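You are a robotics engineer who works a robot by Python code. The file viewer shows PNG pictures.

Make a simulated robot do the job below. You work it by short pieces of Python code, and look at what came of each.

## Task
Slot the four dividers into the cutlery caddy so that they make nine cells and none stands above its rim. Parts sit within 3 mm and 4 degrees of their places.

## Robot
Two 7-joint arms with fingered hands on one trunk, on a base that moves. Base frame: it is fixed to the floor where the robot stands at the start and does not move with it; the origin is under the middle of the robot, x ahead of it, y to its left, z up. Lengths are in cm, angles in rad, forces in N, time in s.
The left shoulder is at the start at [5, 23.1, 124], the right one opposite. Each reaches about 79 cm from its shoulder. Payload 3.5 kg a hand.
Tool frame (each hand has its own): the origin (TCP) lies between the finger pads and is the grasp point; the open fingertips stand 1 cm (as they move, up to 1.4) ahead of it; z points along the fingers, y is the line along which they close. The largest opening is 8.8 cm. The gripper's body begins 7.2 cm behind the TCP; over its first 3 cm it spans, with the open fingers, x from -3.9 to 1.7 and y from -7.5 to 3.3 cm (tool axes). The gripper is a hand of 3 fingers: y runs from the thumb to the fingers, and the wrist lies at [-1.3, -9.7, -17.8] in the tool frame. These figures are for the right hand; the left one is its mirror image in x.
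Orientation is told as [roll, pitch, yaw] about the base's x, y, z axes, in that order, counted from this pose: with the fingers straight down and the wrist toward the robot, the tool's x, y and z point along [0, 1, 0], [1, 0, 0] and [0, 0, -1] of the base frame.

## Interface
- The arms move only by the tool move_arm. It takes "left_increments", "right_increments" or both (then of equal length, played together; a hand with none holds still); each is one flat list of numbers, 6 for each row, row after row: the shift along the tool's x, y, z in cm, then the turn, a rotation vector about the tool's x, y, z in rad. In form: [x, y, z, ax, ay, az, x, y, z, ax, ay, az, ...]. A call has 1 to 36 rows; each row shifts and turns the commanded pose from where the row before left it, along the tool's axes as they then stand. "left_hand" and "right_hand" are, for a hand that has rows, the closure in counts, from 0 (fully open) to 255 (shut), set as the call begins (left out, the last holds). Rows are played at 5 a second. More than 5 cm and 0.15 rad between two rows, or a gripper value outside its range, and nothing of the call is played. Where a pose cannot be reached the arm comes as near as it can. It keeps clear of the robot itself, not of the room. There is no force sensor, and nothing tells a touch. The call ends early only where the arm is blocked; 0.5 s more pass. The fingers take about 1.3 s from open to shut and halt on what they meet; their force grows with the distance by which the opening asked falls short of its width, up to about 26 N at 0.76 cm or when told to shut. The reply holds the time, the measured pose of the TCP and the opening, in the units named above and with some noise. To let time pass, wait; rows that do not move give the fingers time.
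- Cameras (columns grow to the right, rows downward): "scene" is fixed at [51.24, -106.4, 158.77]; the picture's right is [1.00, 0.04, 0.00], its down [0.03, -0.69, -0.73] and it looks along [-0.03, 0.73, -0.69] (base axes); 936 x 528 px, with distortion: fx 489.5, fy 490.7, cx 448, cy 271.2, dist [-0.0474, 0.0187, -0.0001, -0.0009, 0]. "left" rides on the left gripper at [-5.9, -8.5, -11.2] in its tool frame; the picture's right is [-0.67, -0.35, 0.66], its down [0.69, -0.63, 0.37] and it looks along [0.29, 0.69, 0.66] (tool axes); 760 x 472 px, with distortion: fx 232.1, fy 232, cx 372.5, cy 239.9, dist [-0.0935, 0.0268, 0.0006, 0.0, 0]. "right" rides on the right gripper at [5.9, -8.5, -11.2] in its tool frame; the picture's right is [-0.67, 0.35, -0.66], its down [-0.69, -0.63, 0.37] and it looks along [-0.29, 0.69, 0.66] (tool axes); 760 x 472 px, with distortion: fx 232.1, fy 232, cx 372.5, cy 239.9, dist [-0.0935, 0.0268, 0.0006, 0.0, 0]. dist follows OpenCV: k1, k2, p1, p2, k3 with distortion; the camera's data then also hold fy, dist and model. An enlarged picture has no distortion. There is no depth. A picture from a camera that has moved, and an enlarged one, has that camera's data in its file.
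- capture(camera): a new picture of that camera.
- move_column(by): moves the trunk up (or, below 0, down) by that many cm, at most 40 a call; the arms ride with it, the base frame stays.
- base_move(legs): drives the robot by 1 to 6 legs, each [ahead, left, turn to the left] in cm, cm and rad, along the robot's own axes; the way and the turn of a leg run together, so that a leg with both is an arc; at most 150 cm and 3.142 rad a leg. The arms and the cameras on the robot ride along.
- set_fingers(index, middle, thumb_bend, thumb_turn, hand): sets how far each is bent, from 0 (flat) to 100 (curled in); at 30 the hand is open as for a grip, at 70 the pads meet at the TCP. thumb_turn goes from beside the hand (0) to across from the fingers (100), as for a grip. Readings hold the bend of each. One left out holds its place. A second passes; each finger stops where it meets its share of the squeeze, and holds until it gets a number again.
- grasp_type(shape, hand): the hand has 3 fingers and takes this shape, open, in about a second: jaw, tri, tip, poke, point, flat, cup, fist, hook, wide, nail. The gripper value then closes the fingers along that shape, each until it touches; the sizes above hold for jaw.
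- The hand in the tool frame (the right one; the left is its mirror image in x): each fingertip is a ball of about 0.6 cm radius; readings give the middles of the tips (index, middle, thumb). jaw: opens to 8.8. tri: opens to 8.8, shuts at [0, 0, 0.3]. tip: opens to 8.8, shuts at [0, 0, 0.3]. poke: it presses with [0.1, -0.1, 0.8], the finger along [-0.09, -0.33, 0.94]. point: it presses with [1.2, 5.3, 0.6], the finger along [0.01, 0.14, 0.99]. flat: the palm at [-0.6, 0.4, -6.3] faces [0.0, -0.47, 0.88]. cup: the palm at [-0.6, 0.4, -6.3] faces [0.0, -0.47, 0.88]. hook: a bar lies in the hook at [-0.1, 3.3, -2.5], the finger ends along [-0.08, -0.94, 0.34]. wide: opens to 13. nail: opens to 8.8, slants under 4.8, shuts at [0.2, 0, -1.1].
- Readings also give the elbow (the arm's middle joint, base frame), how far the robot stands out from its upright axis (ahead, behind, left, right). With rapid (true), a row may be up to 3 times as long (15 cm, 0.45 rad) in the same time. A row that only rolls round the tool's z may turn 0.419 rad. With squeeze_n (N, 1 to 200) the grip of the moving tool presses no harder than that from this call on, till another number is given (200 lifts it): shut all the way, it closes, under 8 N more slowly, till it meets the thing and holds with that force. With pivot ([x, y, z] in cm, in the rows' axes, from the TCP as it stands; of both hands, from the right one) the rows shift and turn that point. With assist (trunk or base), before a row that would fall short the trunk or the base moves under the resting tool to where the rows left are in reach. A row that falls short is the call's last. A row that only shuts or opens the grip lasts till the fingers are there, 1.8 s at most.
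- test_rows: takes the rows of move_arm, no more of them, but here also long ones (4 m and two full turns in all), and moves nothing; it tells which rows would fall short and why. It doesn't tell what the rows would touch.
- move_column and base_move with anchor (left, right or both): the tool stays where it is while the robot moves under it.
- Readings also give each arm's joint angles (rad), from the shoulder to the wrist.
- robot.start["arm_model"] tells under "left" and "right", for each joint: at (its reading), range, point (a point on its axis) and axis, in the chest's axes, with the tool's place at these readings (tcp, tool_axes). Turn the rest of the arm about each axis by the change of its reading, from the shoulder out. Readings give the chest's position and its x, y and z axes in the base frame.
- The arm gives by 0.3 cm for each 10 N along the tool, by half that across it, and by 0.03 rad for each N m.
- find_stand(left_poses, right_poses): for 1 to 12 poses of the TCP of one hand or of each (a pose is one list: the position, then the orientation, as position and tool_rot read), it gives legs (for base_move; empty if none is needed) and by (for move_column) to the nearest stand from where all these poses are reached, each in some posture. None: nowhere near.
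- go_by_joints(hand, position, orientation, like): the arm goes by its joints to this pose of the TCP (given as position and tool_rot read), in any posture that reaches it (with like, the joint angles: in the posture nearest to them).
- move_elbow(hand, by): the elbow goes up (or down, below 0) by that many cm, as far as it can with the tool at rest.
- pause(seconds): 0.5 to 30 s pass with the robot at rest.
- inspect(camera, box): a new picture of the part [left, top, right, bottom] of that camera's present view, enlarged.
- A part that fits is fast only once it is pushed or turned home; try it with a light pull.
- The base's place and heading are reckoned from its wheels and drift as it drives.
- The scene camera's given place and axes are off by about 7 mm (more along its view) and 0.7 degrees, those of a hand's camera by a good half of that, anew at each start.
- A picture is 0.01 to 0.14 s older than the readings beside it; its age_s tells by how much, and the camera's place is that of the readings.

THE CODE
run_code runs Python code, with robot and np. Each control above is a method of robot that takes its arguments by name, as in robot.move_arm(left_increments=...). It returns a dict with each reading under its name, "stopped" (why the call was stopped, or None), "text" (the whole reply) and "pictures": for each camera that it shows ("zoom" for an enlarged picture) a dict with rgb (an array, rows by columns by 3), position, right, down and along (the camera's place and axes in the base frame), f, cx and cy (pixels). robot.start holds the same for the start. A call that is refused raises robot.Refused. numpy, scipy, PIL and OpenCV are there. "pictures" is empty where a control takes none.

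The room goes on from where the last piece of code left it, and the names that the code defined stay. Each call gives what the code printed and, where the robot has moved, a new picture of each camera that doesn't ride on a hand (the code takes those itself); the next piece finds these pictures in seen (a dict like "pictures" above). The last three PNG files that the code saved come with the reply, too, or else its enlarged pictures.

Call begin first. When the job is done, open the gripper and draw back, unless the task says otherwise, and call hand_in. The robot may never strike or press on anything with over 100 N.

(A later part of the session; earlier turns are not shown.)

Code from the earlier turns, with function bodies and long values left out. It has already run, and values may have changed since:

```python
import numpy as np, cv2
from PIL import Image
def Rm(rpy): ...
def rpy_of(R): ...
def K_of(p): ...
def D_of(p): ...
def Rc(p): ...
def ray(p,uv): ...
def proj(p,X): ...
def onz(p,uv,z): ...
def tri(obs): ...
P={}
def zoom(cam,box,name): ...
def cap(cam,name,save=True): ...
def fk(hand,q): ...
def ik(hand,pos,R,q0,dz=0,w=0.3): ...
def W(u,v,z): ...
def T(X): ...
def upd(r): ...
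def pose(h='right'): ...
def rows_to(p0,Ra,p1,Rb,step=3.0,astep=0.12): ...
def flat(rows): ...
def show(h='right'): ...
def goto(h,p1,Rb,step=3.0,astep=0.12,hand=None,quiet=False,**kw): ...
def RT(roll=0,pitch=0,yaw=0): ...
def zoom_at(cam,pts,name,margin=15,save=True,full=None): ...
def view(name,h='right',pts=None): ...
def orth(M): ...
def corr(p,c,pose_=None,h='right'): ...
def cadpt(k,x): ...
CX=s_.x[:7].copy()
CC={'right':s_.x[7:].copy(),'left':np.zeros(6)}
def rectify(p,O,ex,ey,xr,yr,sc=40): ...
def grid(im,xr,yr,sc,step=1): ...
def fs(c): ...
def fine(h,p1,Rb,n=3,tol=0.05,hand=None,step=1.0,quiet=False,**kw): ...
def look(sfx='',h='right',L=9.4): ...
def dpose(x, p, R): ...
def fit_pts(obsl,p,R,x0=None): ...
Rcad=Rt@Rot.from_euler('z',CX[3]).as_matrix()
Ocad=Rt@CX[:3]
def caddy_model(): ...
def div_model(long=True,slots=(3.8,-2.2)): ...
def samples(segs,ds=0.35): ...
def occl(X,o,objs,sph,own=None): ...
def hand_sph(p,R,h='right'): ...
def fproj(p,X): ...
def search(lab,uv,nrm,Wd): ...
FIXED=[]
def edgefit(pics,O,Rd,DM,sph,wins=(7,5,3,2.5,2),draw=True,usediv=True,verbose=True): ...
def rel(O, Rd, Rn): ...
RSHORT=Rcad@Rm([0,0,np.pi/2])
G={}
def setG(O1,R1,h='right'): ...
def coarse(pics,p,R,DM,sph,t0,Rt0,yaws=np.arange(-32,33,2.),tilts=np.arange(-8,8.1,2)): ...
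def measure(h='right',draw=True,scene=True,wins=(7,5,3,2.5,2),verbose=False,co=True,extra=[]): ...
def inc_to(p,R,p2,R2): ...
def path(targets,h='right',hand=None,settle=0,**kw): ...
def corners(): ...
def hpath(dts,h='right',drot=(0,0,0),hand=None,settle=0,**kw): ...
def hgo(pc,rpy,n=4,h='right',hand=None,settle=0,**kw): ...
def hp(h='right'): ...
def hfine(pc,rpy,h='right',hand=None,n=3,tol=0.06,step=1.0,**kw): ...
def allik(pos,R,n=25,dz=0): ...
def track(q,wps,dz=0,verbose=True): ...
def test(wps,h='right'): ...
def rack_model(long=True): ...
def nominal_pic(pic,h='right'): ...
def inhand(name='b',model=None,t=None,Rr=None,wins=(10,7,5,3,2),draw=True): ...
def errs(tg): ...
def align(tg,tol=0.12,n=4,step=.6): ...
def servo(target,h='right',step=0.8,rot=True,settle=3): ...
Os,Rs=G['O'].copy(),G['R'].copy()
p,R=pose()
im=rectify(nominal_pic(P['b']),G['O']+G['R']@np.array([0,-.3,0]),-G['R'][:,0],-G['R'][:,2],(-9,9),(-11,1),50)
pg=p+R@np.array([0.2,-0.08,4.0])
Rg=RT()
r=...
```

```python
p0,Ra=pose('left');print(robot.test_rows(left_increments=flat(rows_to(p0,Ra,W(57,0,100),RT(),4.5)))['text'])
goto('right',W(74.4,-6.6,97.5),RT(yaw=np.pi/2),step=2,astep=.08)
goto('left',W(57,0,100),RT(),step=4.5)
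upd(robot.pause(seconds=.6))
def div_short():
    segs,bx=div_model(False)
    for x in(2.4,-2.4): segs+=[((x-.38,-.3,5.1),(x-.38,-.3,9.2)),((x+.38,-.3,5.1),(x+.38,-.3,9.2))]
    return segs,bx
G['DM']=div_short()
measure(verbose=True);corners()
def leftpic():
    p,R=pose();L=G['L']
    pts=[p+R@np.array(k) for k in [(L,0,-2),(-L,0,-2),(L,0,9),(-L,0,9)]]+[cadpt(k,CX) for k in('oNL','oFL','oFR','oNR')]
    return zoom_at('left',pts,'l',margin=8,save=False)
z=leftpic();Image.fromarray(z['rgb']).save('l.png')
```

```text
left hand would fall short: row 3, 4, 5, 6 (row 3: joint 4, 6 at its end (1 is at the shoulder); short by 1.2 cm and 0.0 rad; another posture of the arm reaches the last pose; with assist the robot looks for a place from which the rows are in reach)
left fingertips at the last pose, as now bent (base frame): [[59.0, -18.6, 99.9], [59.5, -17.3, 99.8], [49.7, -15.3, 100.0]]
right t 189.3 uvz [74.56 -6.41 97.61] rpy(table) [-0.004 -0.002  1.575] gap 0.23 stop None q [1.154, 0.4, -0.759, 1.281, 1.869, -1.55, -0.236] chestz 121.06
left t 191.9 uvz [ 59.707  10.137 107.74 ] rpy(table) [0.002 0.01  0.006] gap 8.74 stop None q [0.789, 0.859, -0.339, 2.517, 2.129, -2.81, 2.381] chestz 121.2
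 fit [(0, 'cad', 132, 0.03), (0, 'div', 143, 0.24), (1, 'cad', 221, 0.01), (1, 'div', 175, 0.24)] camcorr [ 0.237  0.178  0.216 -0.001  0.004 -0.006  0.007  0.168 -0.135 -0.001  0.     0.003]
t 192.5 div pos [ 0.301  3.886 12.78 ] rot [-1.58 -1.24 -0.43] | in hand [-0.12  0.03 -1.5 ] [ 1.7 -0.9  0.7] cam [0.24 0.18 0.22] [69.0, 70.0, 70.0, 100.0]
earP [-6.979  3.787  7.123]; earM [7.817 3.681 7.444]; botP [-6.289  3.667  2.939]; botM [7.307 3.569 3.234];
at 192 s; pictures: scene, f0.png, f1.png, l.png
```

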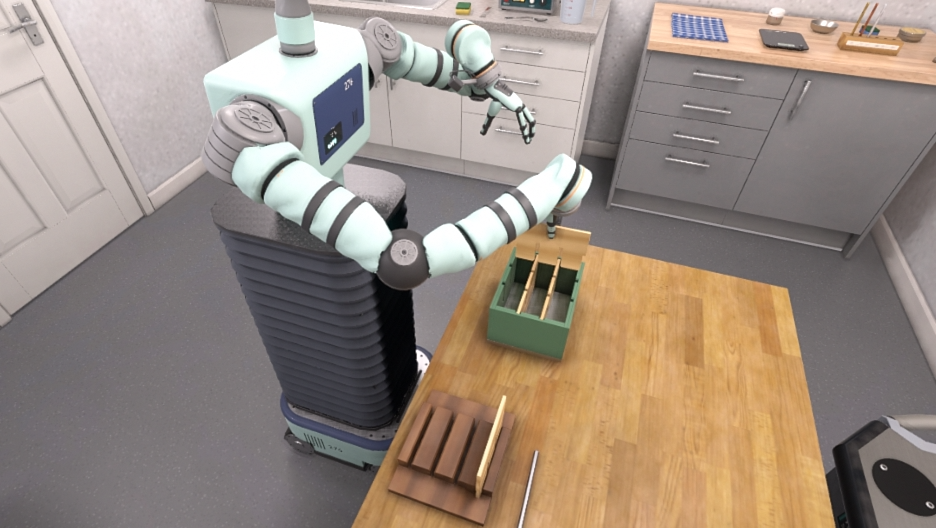

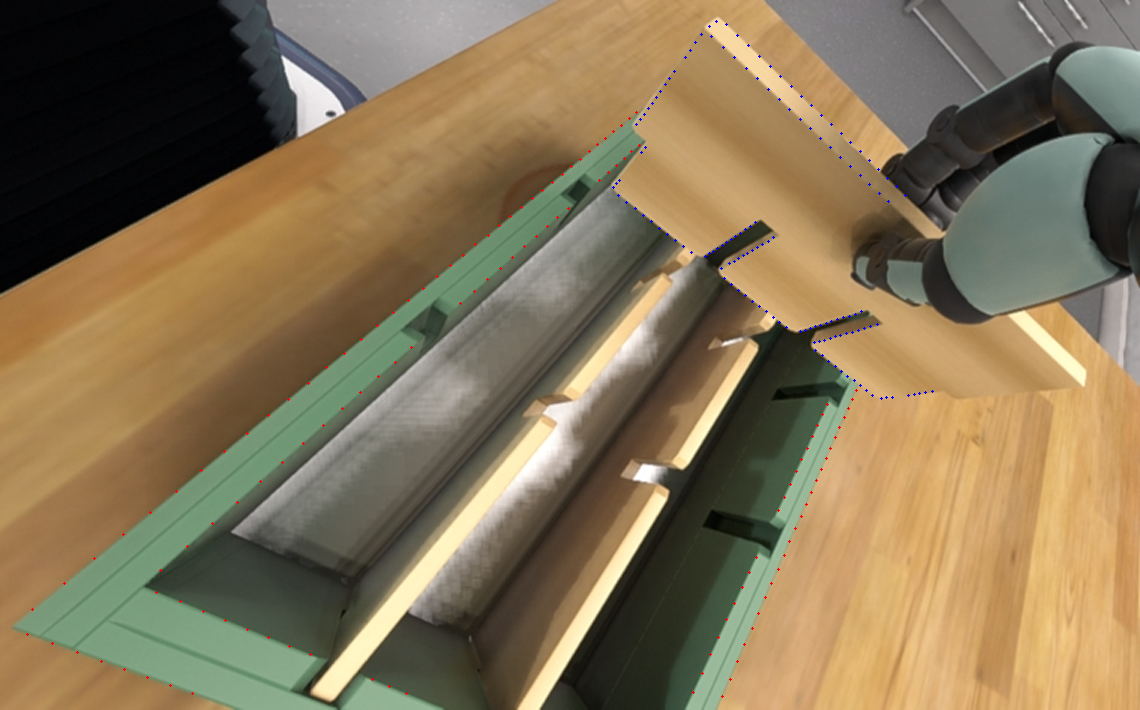

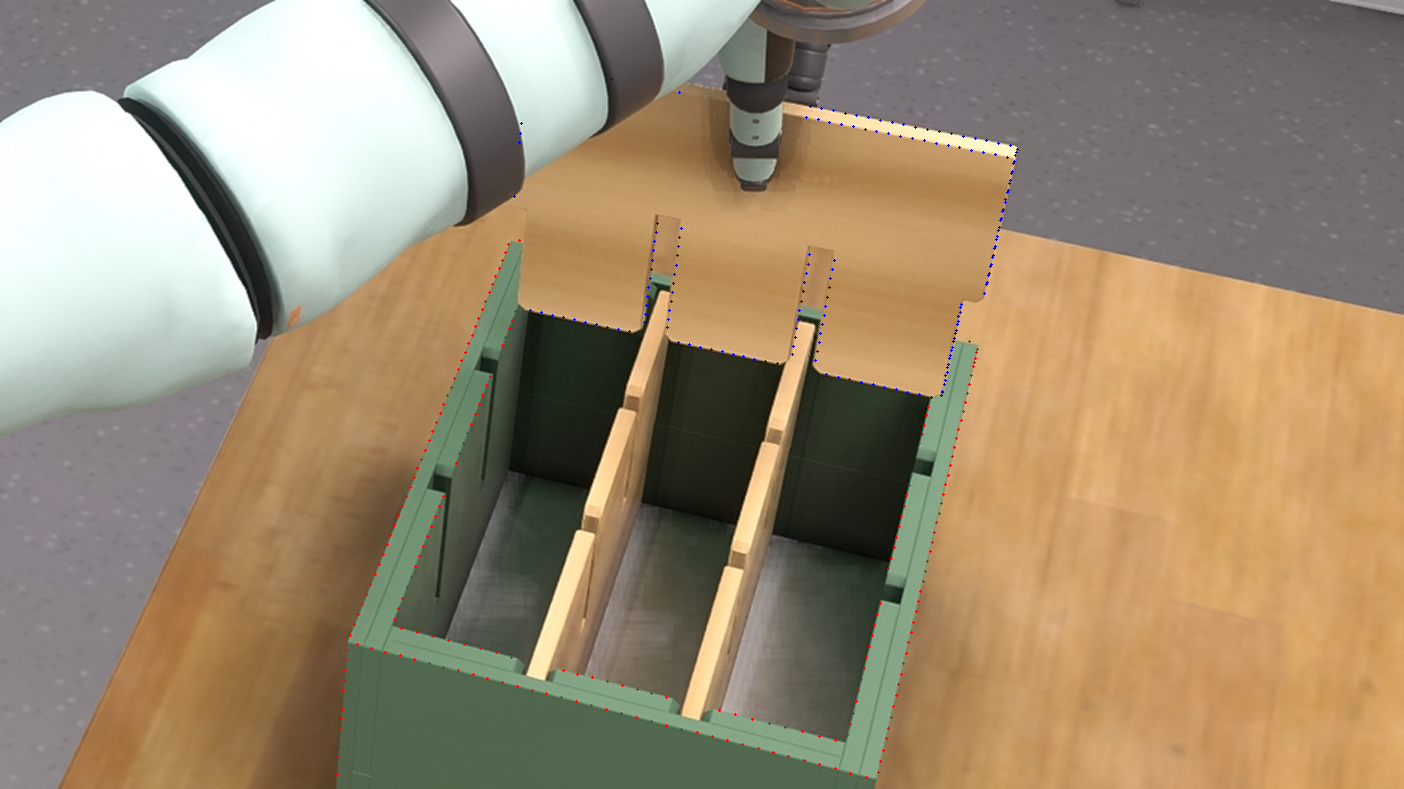

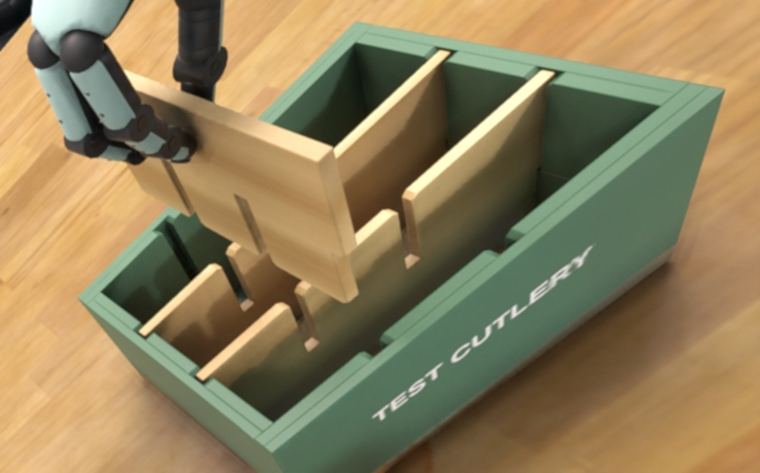

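```python
p,R=pose()
_,_,ps_,x=edgefit([(corr(z,CC['left']),(.5,.01))],G['O'],G['R'],G['DM'],hand_sph(p,R),wins=(14,10,7,5,3,2),usediv=False,draw=False)
CC['left']=x[6:].copy()
_measure=measure
def measure3(**kw): return _measure(extra=[(corr(leftpic(),CC['left']),(.2,.005))],**kw)
measure3(co=False,verbose=True,draw=False);corners()
measure=measure3
ok=align((0.03,3.75,10.3),step=.7)
measure(co=False,verbose=True);corners()
```

```text
fit [(0, 'cad', 294, 0.01)] camcorr [ 0.255 -0.087  0.524  0.001  0.003  0.001]
 fit [(0, 'cad', 132, 0.12), (0, 'div', 149, 0.27), (1, 'cad', 221, 0.23), (1, 'div', 174, 0.31), (2, 'cad', 290, 0.06), (2, 'div', 131, 0.28)] camcorr [ 0.132  0.212  0.16  -0.003 -0.    -0.005 -0.085  0.219 -0.092 -0.001 -0.001  0.004 -0.057  0.038  0.073 -0.001 -0.002  0.   ]
t 192.5 div pos [ 0.265  3.801 12.817] rot [-1.23 -1.31 -0.18] | in hand [-0.08 -0.06 -1.54] [ 1.4 -1.   0.5] cam [0.13 0.21 0.16] [69.0, 70.0, 70.0, 100.0]
earP [-7.007  3.705  7.15 ]; earM [7.789 3.661 7.489]; botP [-6.311  3.612  2.966]; botM [7.285 3.572 3.278]; 
t 193.9 div pos [ 0.033  3.759 10.224] rot [-0.04  0.14  1.07] | in hand [-0.11  0.07 -1.6 ] [ 1.4 -0.9 -0.7] cam [-0.06  0.22  0.12] [69.0, 70.0, 69.0, 100.0]
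t 194.8 div pos [ 0.084  3.789 10.342] rot [-0.1   0.18  0.05] | in hand [-0.18 -0.02 -1.54] [ 1.3 -0.7 -0.7] cam [-0.01  0.22  0.12] [69.0, 70.0, 69.0, 100.0]
 ok [0.04 0.04]
 fit [(0, 'cad', 102, 0.22), (0, 'div', 125, 0.29), (1, 'cad', 217, 0.24), (1, 'div', 175, 0.41), (2, 'cad', 291, 0.24), (2, 'div', 129, 0.39)] camcorr [-0.016  0.214  0.118 -0.002 -0.003 -0.001  0.006  0.201 -0.082 -0.001  0.     0.004 -0.044  0.044  0.09  -0.001 -0.002  0.001]
t 194.8 div pos [ 0.084  3.791 10.34 ] rot [-0.1   0.18  0.06] | in hand [-0.18 -0.02 -1.53] [ 1.3 -0.7 -0.7] cam [-0.02  0.21  0.12] [69.0, 70.0, 69.0, 100.0]
earP [-7.333  3.774  4.864]; earM [7.467 3.788 4.817]; botP [-6.747  3.767  0.662]; botM [6.853 3.78  0.619];
at 195 s; pictures: scene, f0.png, f1.png, f2.png
```

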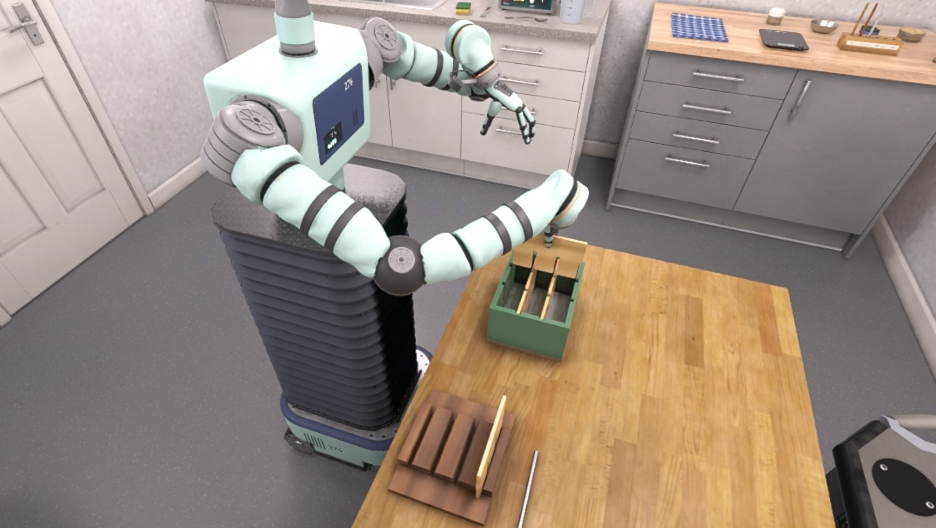

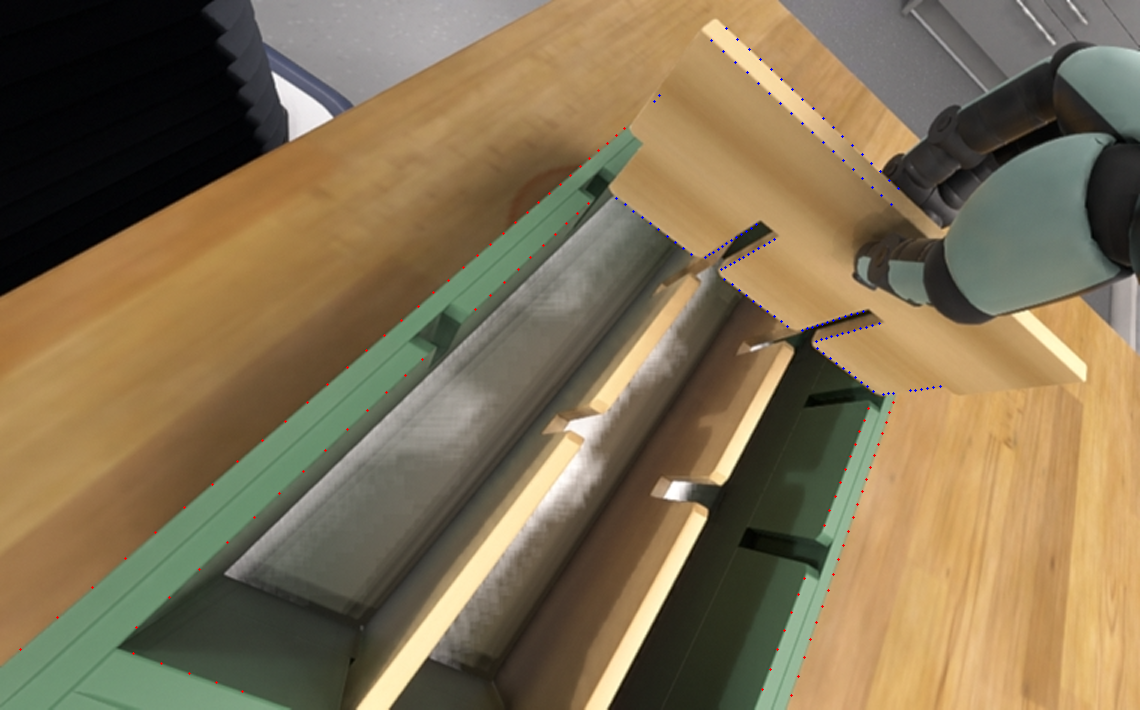

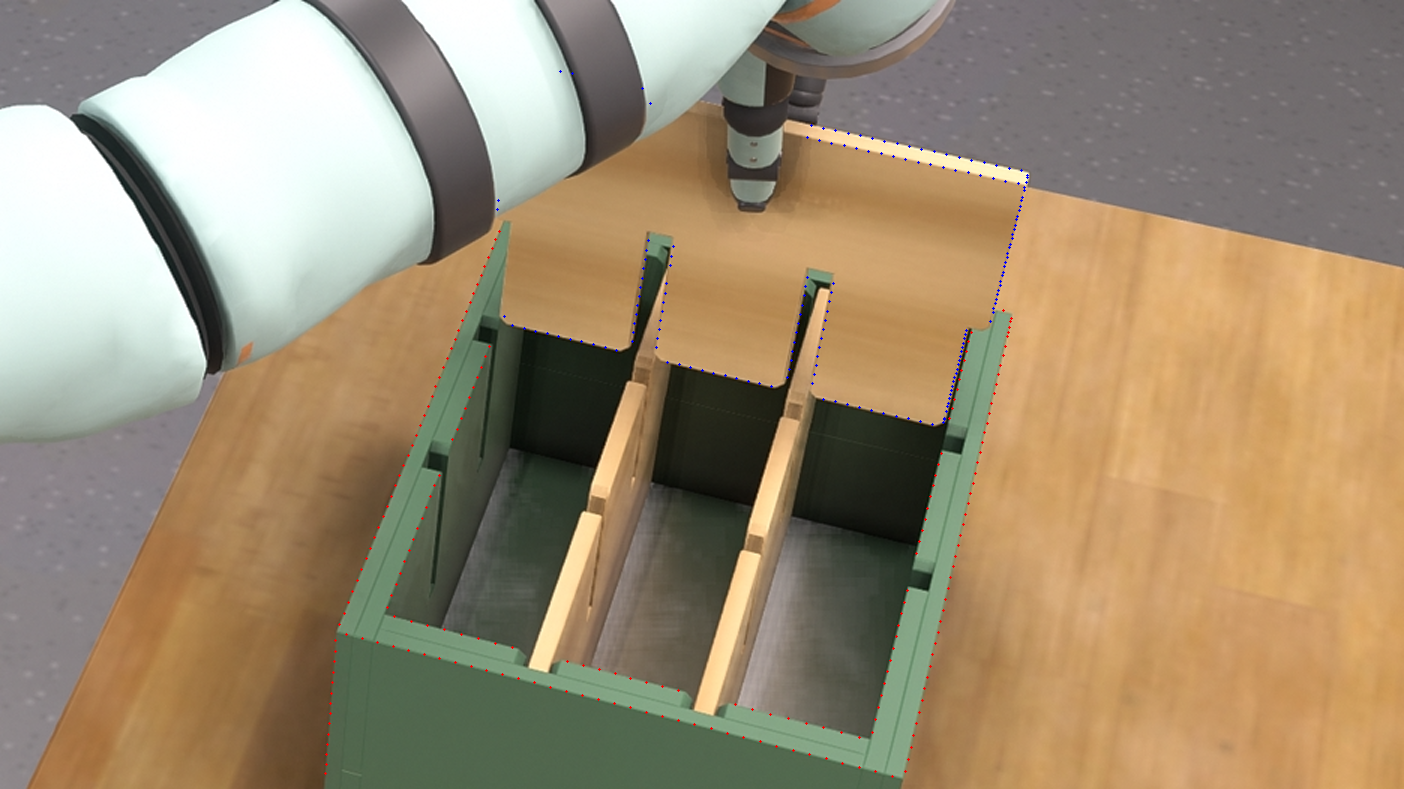

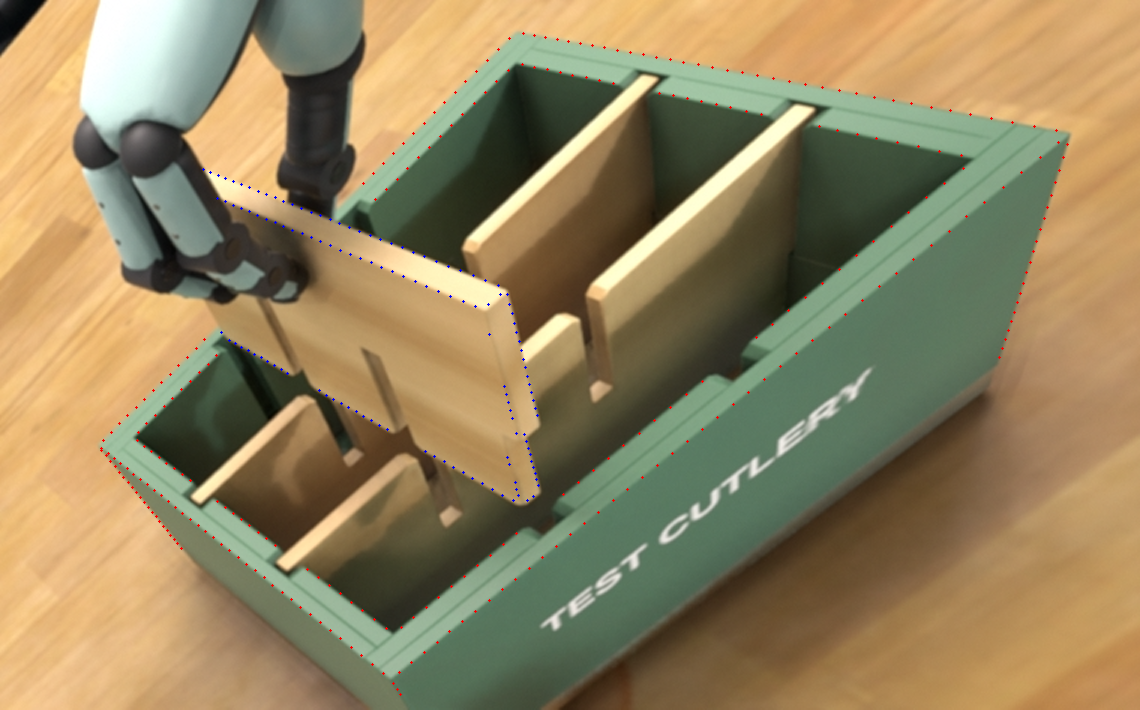

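```python
servo((0.03,3.76,8.9),step=.35,rot=False);a,b=measure(draw=False,co=False)
if abs(a[2]-8.9)<.3 and np.abs(b).max()<1.5:
    servo((0.03,3.77,7.0),step=.45);a,b=measure(draw=False,co=False)
    ok=align((0.03,3.78,6.1))
    if ok:
        servo((0.03,3.78,5.0),step=.3,rot=False);a,b=measure(co=False);corners()
```

```text
t 196.5 div pos [0.018 3.767 8.698] rot [-0.13  0.26  0.11] | in hand [-0.21  0.01 -1.55] [ 1.5 -0.8 -0.9] cam [-0.07  0.13  0.09] [69.0, 70.0, 69.0, 100.0]
t 198.0 div pos [0.029 3.729 7.141] rot [-0.2  -0.2  -0.03] | in hand [-0.15 -0.05 -1.45] [ 1.7 -0.8 -0.7] cam [0.11 0.13 0.12] [69.0, 70.0, 69.0, 100.0]
t 199.1 div pos [0.088 3.797 6.056] rot [-0.54  0.1   0.25] | in hand [-0.11 -0.08 -1.52] [ 2.4 -0.7 -0.9] cam [-0.07  0.14 -0.01] [69.0, 70.0, 69.0, 100.0]
 ok [0.05 0.1 ]
t 200.6 div pos [-0.022  3.703  5.041] rot [ 0.23 -0.18  0.01] | in hand [-0.25  0.08 -1.64] [ 1.7 -1.  -0.7] cam [ 0.07  0.15 -0.04] [69.0, 70.0, 69.0, 100.0]
earP [-7.405  3.724 -0.483]; earM [ 7.395  3.727 -0.436]; botP [-6.792  3.741 -4.681]; botM [ 6.808  3.744 -4.638];
at 201 s; pictures: scene, f0.png, f1.png, f2.png
```

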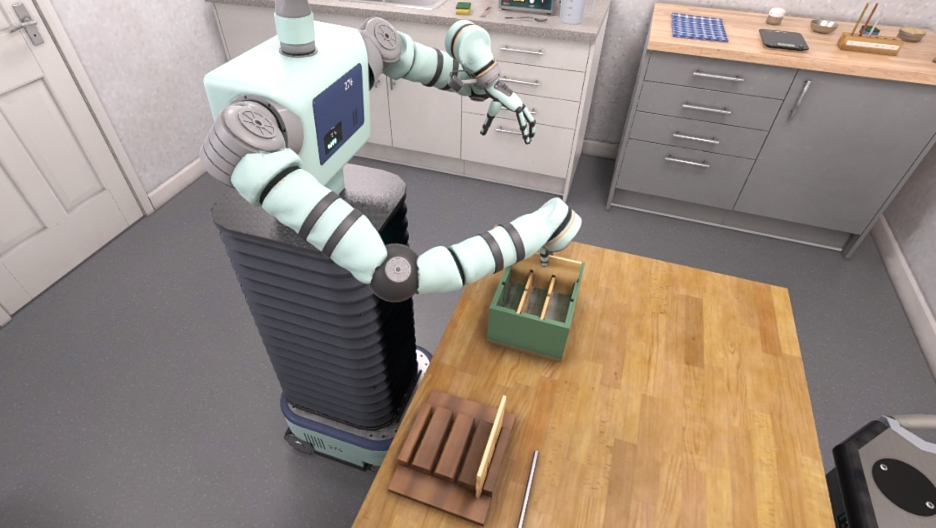

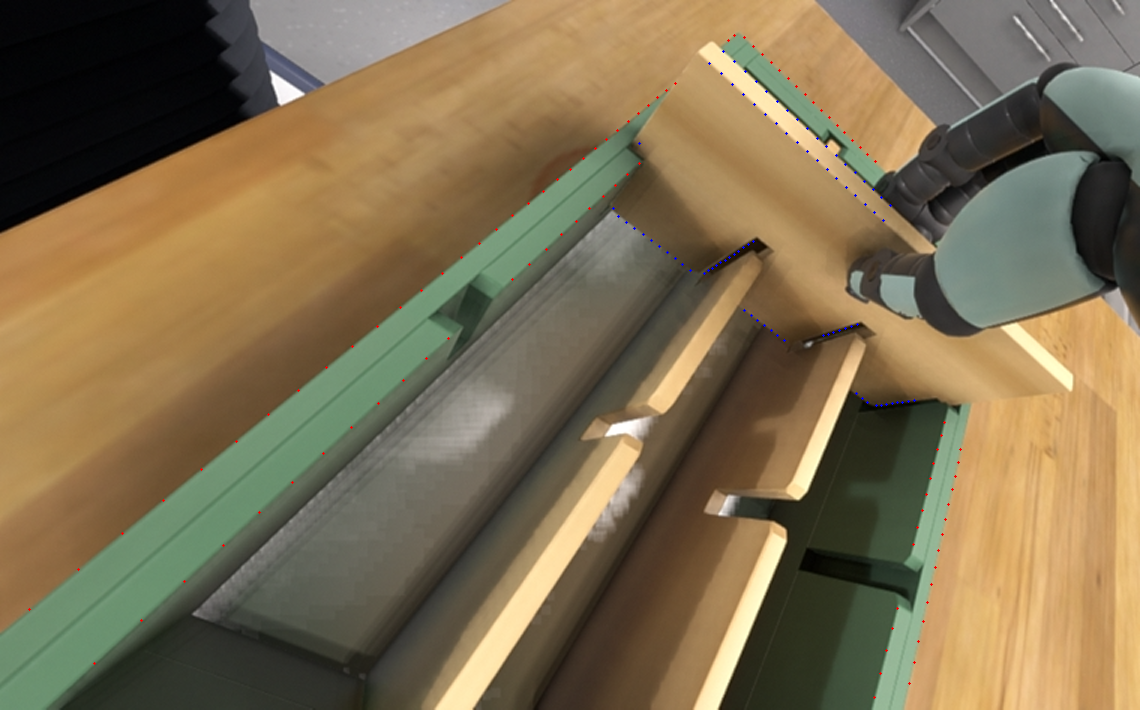

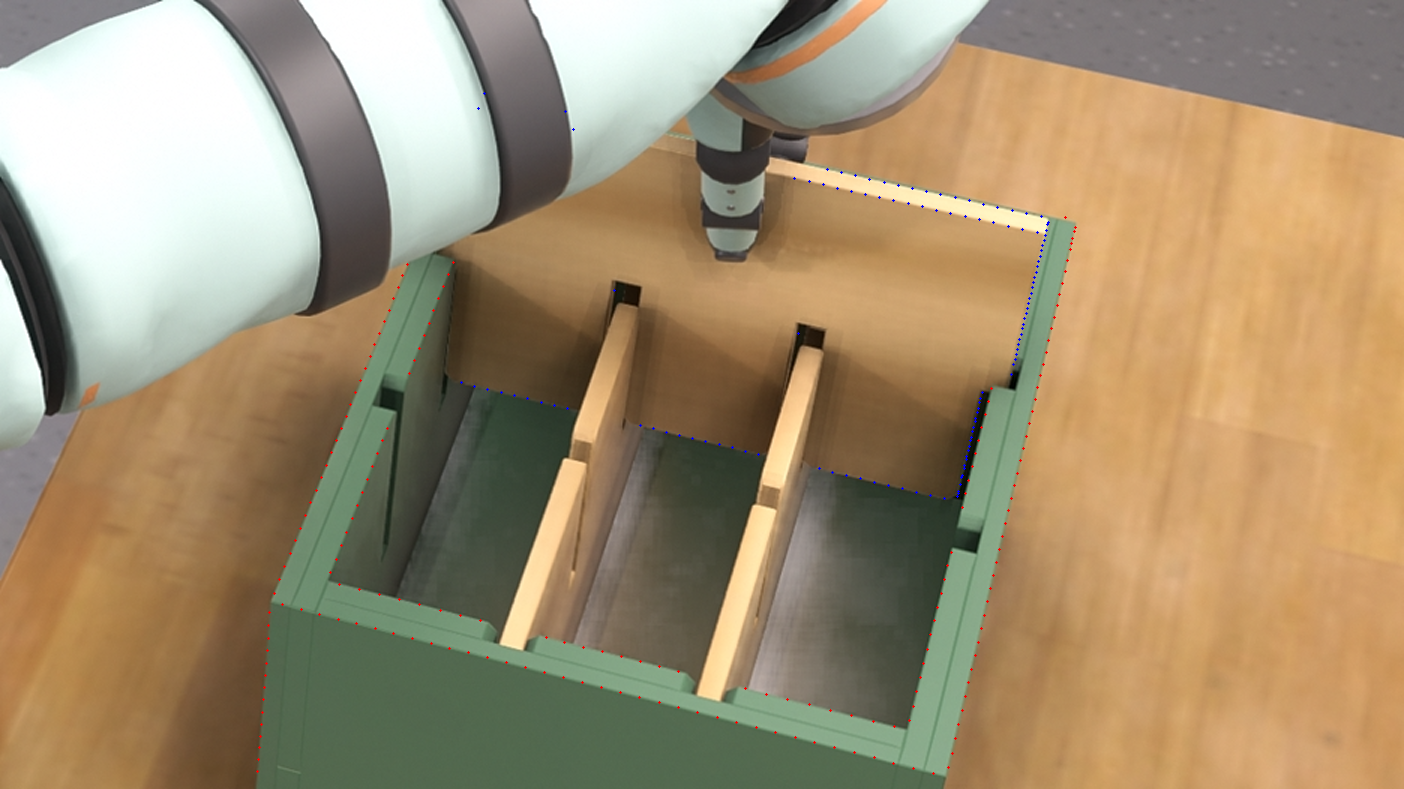

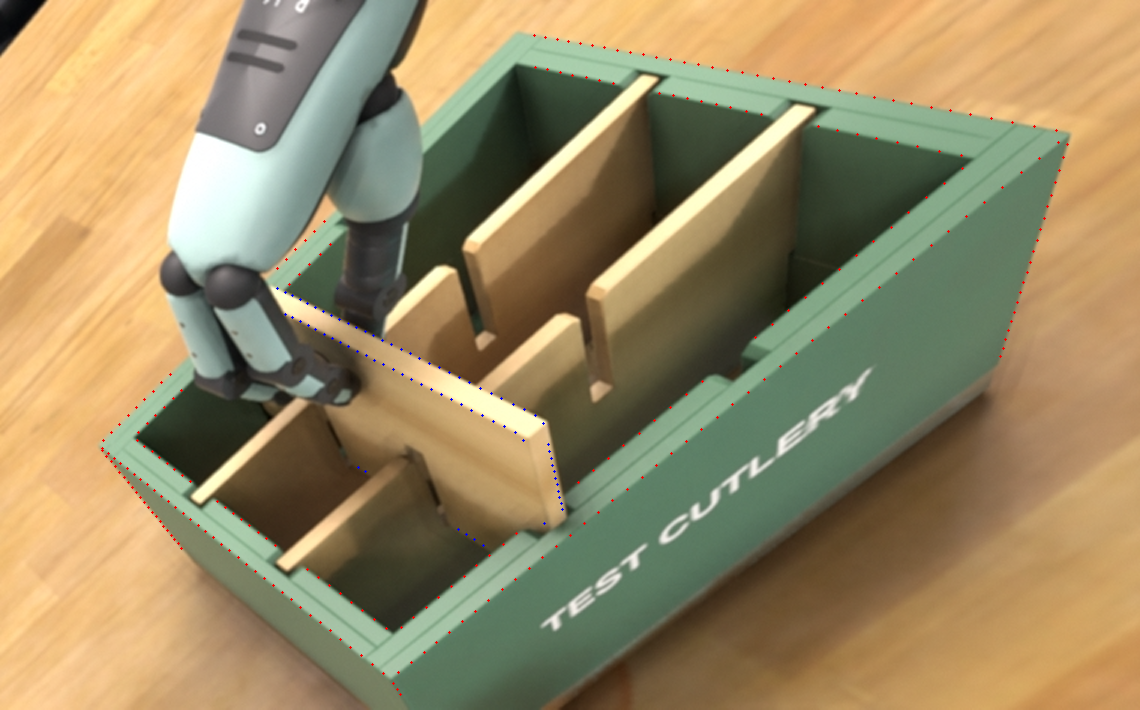

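```python
for zt,st in[(3.8,.3),(2.2,.4),(0.9,.35),(0.1,.25),(-0.35,.2)]:
    servo((0.03,3.77,zt),step=st,rot=False);a,b=measure(draw=(zt<0),co=False)
    if a[2]-zt>.4 or np.abs(b).max()>1.5: print('stop');measure(co=False);break
```

```text
t 202.3 div pos [-0.159  3.707  4.001] rot [ 0.24 -0.4  -0.08] | in hand [-0.07  0.05 -1.5 ] [ 1.7 -1.2 -0.6] cam [0.03 0.15 0.02] [69.0, 70.0, 69.0, 100.0]
t 204.0 div pos [-0.048  3.795  2.069] rot [-0.22  0.18  0.05] | in hand [-0.17 -0.07 -1.64] [ 2.1 -0.7 -0.7] cam [0.07 0.14 0.17] [69.0, 70.0, 69.0, 100.0]
t 205.5 div pos [0.027 3.807 0.82 ] rot [-0.25  0.17 -0.51] | in hand [ 0.1   0.07 -1.64] [ 2.1 -0.7 -0.1] cam [-0.08  0.09  0.05] [69.0, 69.0, 69.0, 100.0]
t 206.8 div pos [0.004 3.85  0.07 ] rot [-0.27  0.34 -0.16] | in hand [-0.02 -0.07 -1.47] [ 2.2 -0.5 -0.5] cam [ 0.03  0.14 -0.03] [69.0, 69.0, 69.0, 100.0]
t 208.1 div pos [-0.042  3.737 -0.155] rot [-0.23 -0.02 -0.28] | in hand [ 0.05  0.06 -1.53] [ 2.1 -0.8 -0.3] cam [-0.05  0.09  0.  ] [69.0, 69.0, 69.0, 100.0]
at 208 s; pictures: scene, f0.png, f1.png, f2.png
```

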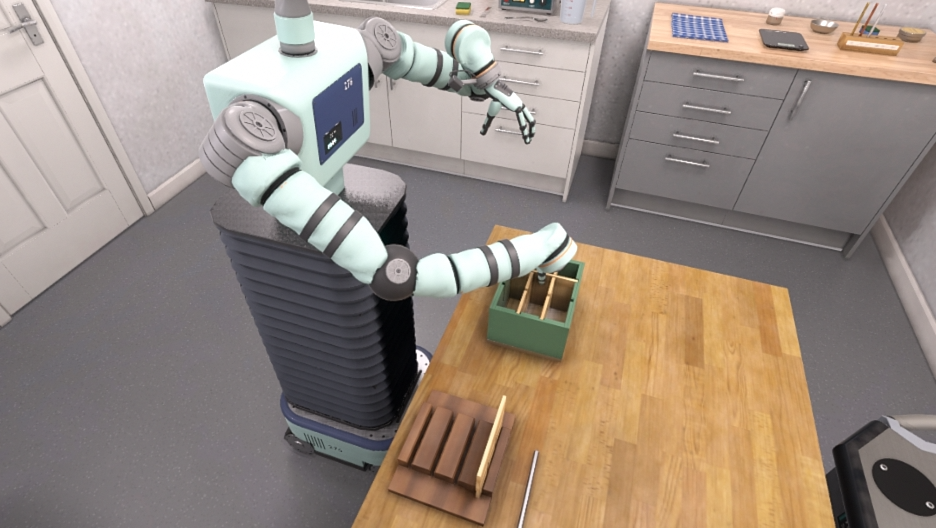

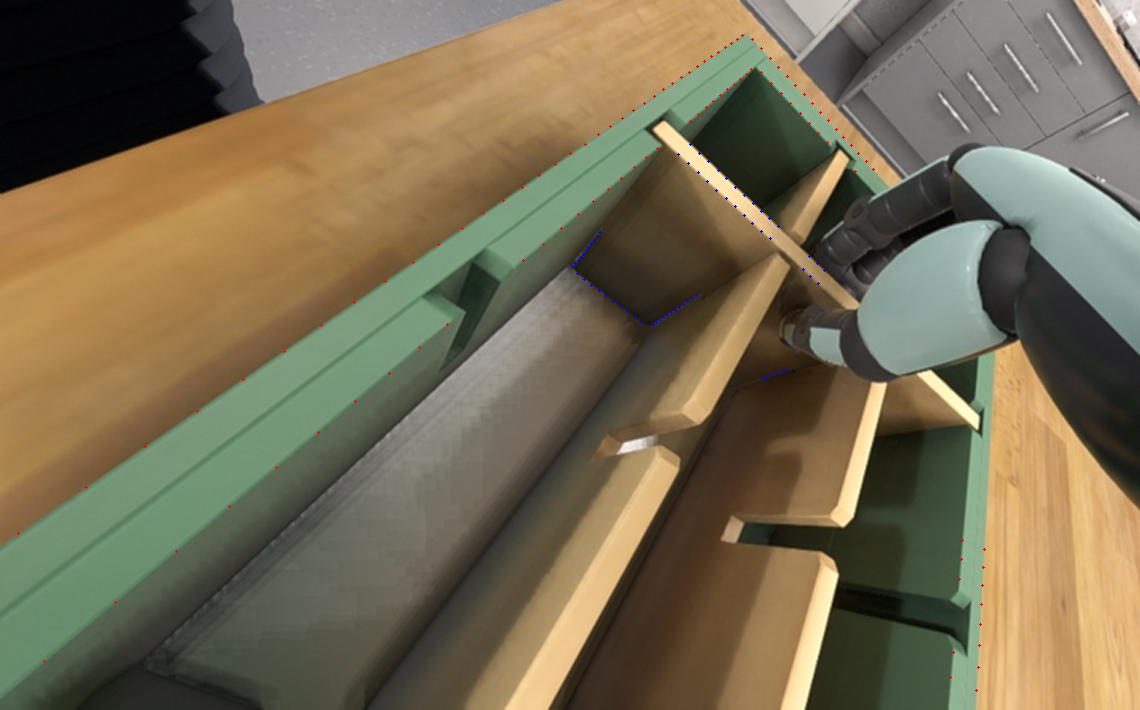

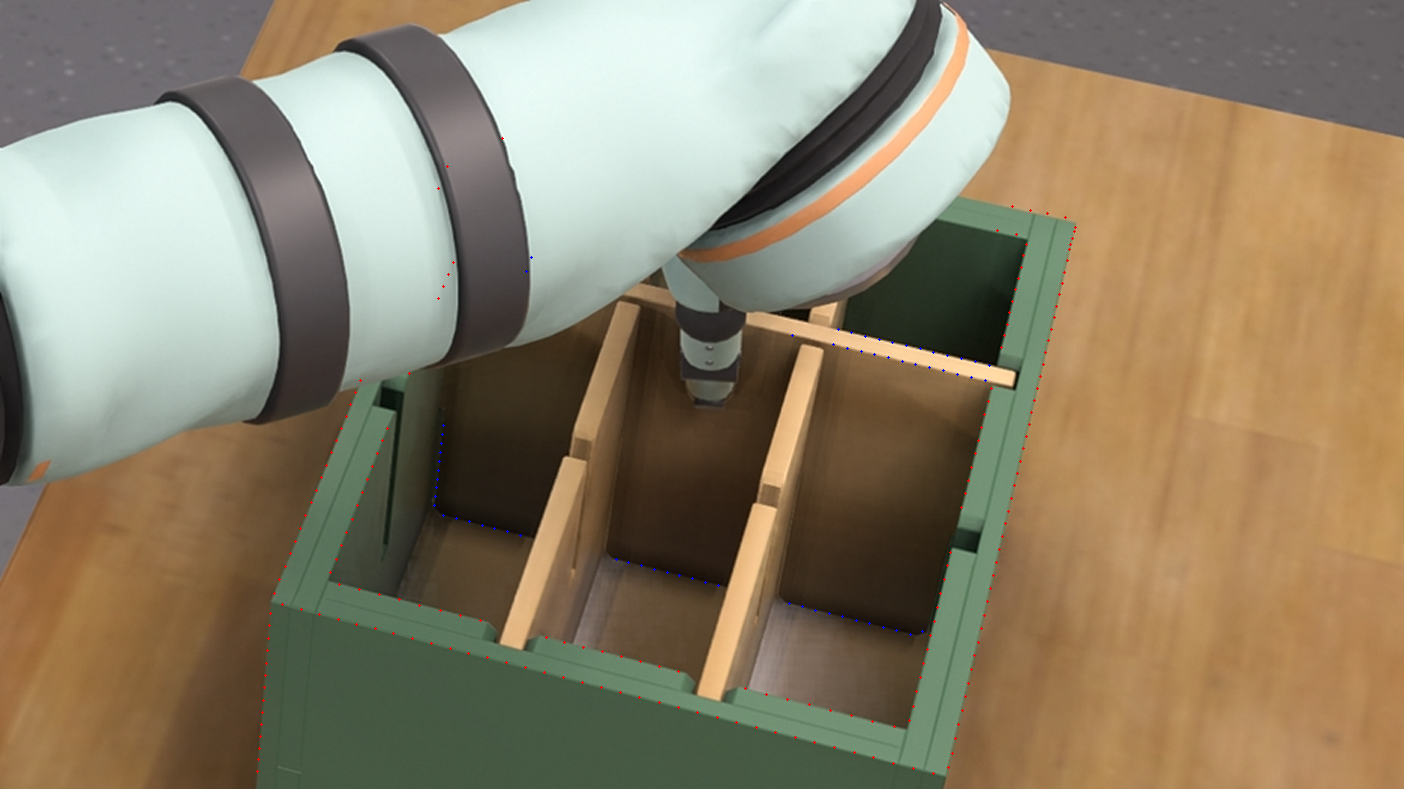

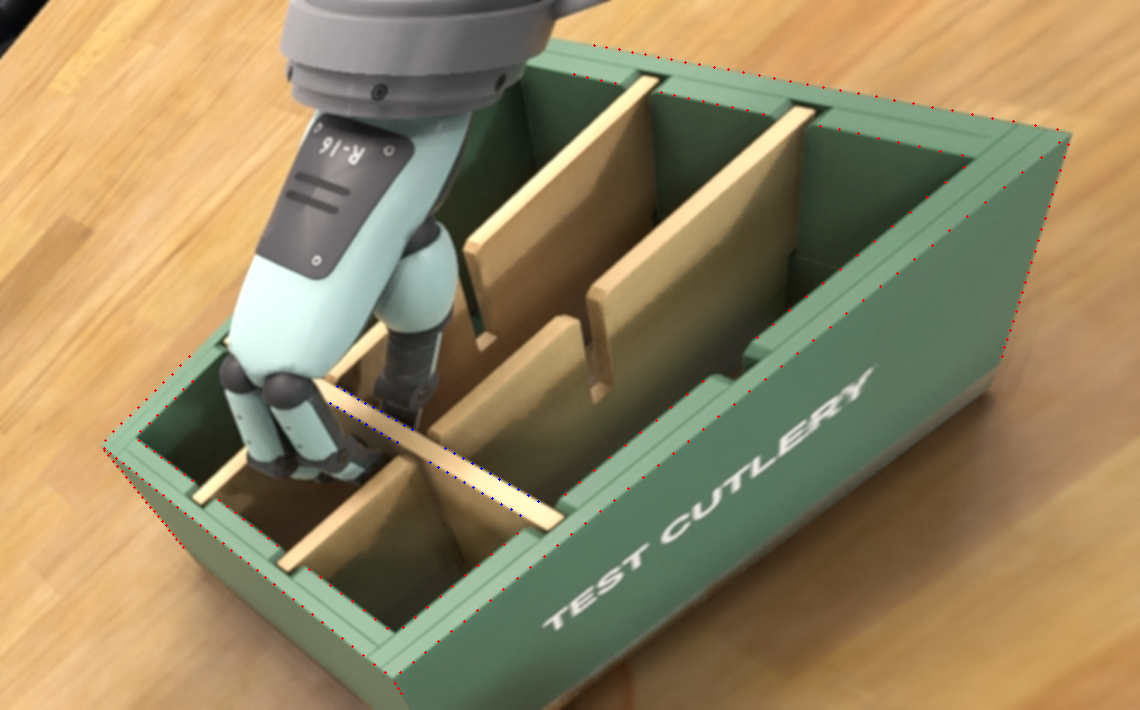

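```python
r=upd(robot.move_arm(right_increments=[0]*6*3,right_hand=218));print(r['right_finger_gap'])
measure(draw=False,co=False);FIXED.append((G['O'].copy(),G['R'].copy(),div_model(False)))
hpath([(0,0,z) for z in(.7,1.5,2.5,4,6,9,12)],settle=1)
goto('right',W(74.3,-46.2,96),RT(),step=3.5,hand=195)
fine('right',W(74.3,-46.2,88.5),RT(),n=2,step=1.5)
upd(robot.pause(seconds=.5));p,R=pose()
def rack_short():
    segs,bx=rack_model(False)
    for x in(2.4,-2.4): segs+=[((x-.38,-.3,5.0),(x-.38,-.3,7.3)),((x+.38,-.3,5.0),(x+.38,-.3,7.3))]
    return segs,bx
inhand(model=rack_short(),t=R.T@(W(74.3,-46.2,86.3)-p),Rr=np.eye(3))
im=rectify(nominal_pic(P['b']),G['O']+G['R']@np.array([0,-.3,0]),-G['R'][:,0],-G['R'][:,2],(-9,9),(-11,1),50)
Image.fromarray(grid(im,(-9,9),(-11,1),50)).save('o1.png')
```

```text
1.21
t 209.7 div pos [-0.042  3.738 -0.153] rot [-0.27 -0.03 -0.11] | in hand [-0.09  0.06 -1.74] [ 2.2 -0.9 -0.6] cam [0.06 0.09 0.07] [64.0, 64.0, 64.0, 100.0]
right t 214.8 uvz [ 74.252 -46.475  95.84 ] rpy(table) [ 0.     0.001 -0.004] gap 1.94 stop None q [0.487, 1.22, -0.396, 1.841, 1.29, -1.318, 0.995] chestz 121.04
right t 217.1 uvz [ 74.375 -46.092  88.46 ] rpy(table) [0.    0.001 0.008] gap 1.94 stop None q [0.419, 1.098, -0.454, 1.738, 1.107, -1.168, 0.911] chestz 121.04
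t 217.6 in hand [0.   0.03 2.33] [ 0.4 -0.3  0.3] [[0.7, 1.59, 0.27], [-0.76, 1.64, 0.25], [0.0, -1.64, 0.21]]
at 218 s; pictures: scene, f0.png, o1.png
```

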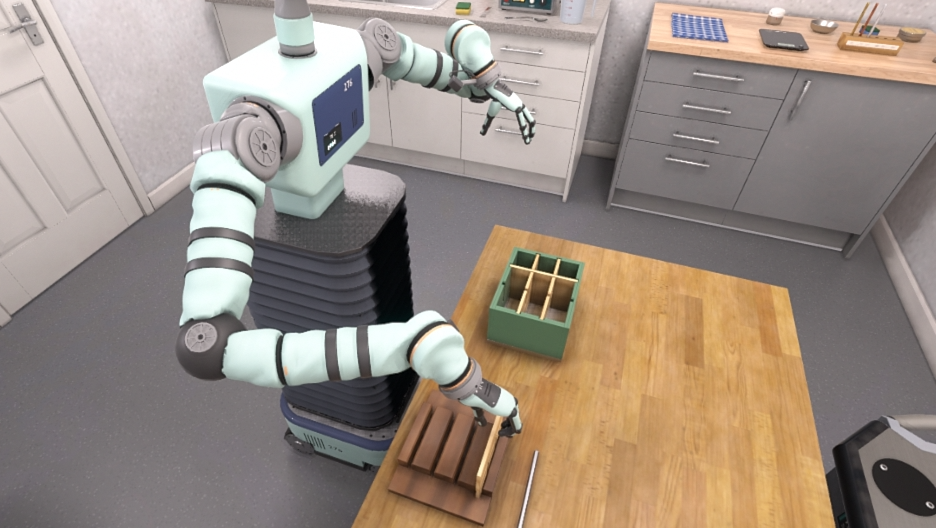

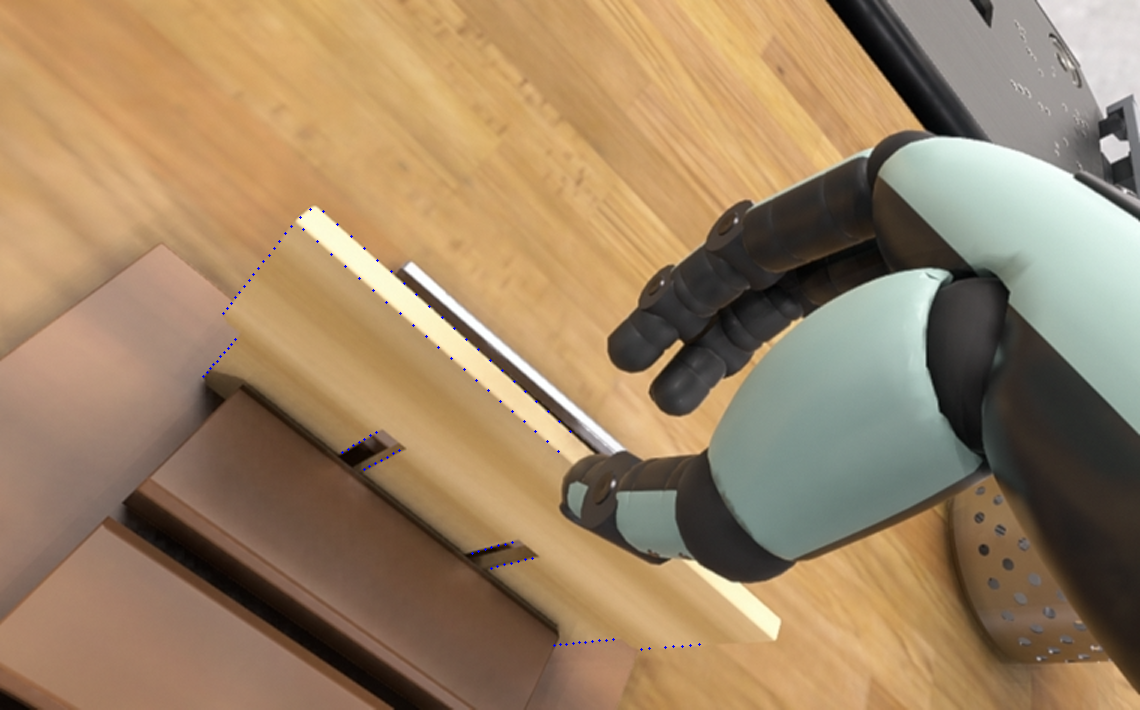

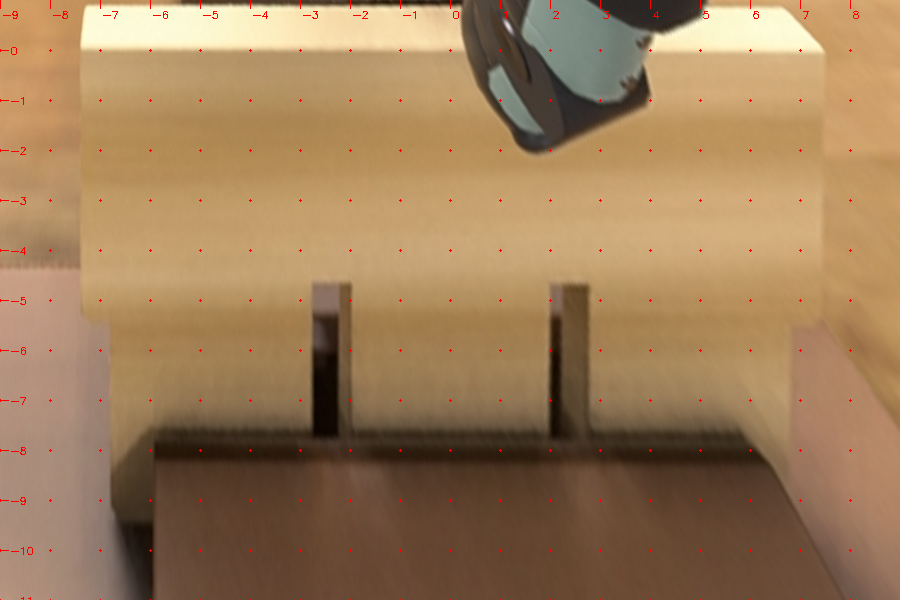

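```python
pg=p+R@np.array([-0.05,-0.03,3.9]);Rg=RT()
fine('right',pg+[0,0,2.5],Rg,n=1)
fine('right',pg,Rg,n=2,step=.7)
inhand(model=rack_short(),t=(0,0,-1.55),Rr=np.eye(3),draw=False)
if np.abs(G['t'][:2]).max()<.35:
    r=upd(robot.move_arm(right_increments=[0]*6*6,right_hand=255,squeeze_n=10))
    inhand(model=rack_short(),draw=False)
    hpath([(0,0,z) for z in(.4,.9,1.5,2.2,3,3.8)],settle=1)
    inhand(model=rack_short(),draw=False)
    hpath([(0,0,z) for z in(1,2.2,3.5,5,6.5,8,9,9.5)],settle=2)
    inhand();show()
```

```text
right t 218.5 uvz [ 74.466 -46.388  87.2  ] rpy(table) [-0.001  0.004 -0.004] gap 1.94 stop None q [0.41, 1.077, -0.463, 1.71, 1.075, -1.14, 0.901] chestz 121.04
right t 220.5 uvz [ 74.344 -46.059  84.78 ] rpy(table) [0.002 0.005 0.005] gap 1.94 stop None q [0.398, 1.033, -0.483, 1.665, 1.025, -1.087, 0.867] chestz 121.04
t 220.5 in hand [-0.1   0.1  -1.41] [ 0.8 -0.4  0.2] [[0.7, 1.59, 0.27], [-0.76, 1.64, 0.25], [0.0, -1.64, 0.21]]
t 222.9 in hand [-0.12 -0.41 -2.17] [-2.3 -0.3 -0.2] [[0.81, 0.4, 0.45], [-0.83, 0.43, 0.29], [0.0, -0.96, 0.32]]
t 224.6 in hand [-0.37 -0.52 -2.21] [ 0.1  2.7 -4.5] [[0.64, 0.15, 0.44], [-0.8, 0.62, 0.4], [-0.14, -0.84, 0.31]]
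t 227.1 in hand [-0.25 -0.07 -1.84] [ 1.5  2.9 -9. ] [[0.73, 0.32, 0.47], [-0.69, 0.53, 0.39], [-0.04, -0.86, 0.32]]
right t 227.1 uvz [ 74.457 -46.119  97.83 ] rpy(table) [0.002 0.005 0.005] gap 0.0 stop None q [0.524, 1.232, -0.382, 1.843, 1.351, -1.365, 0.991] chestz 121.09
at 227 s; pictures: scene, f0.png
```

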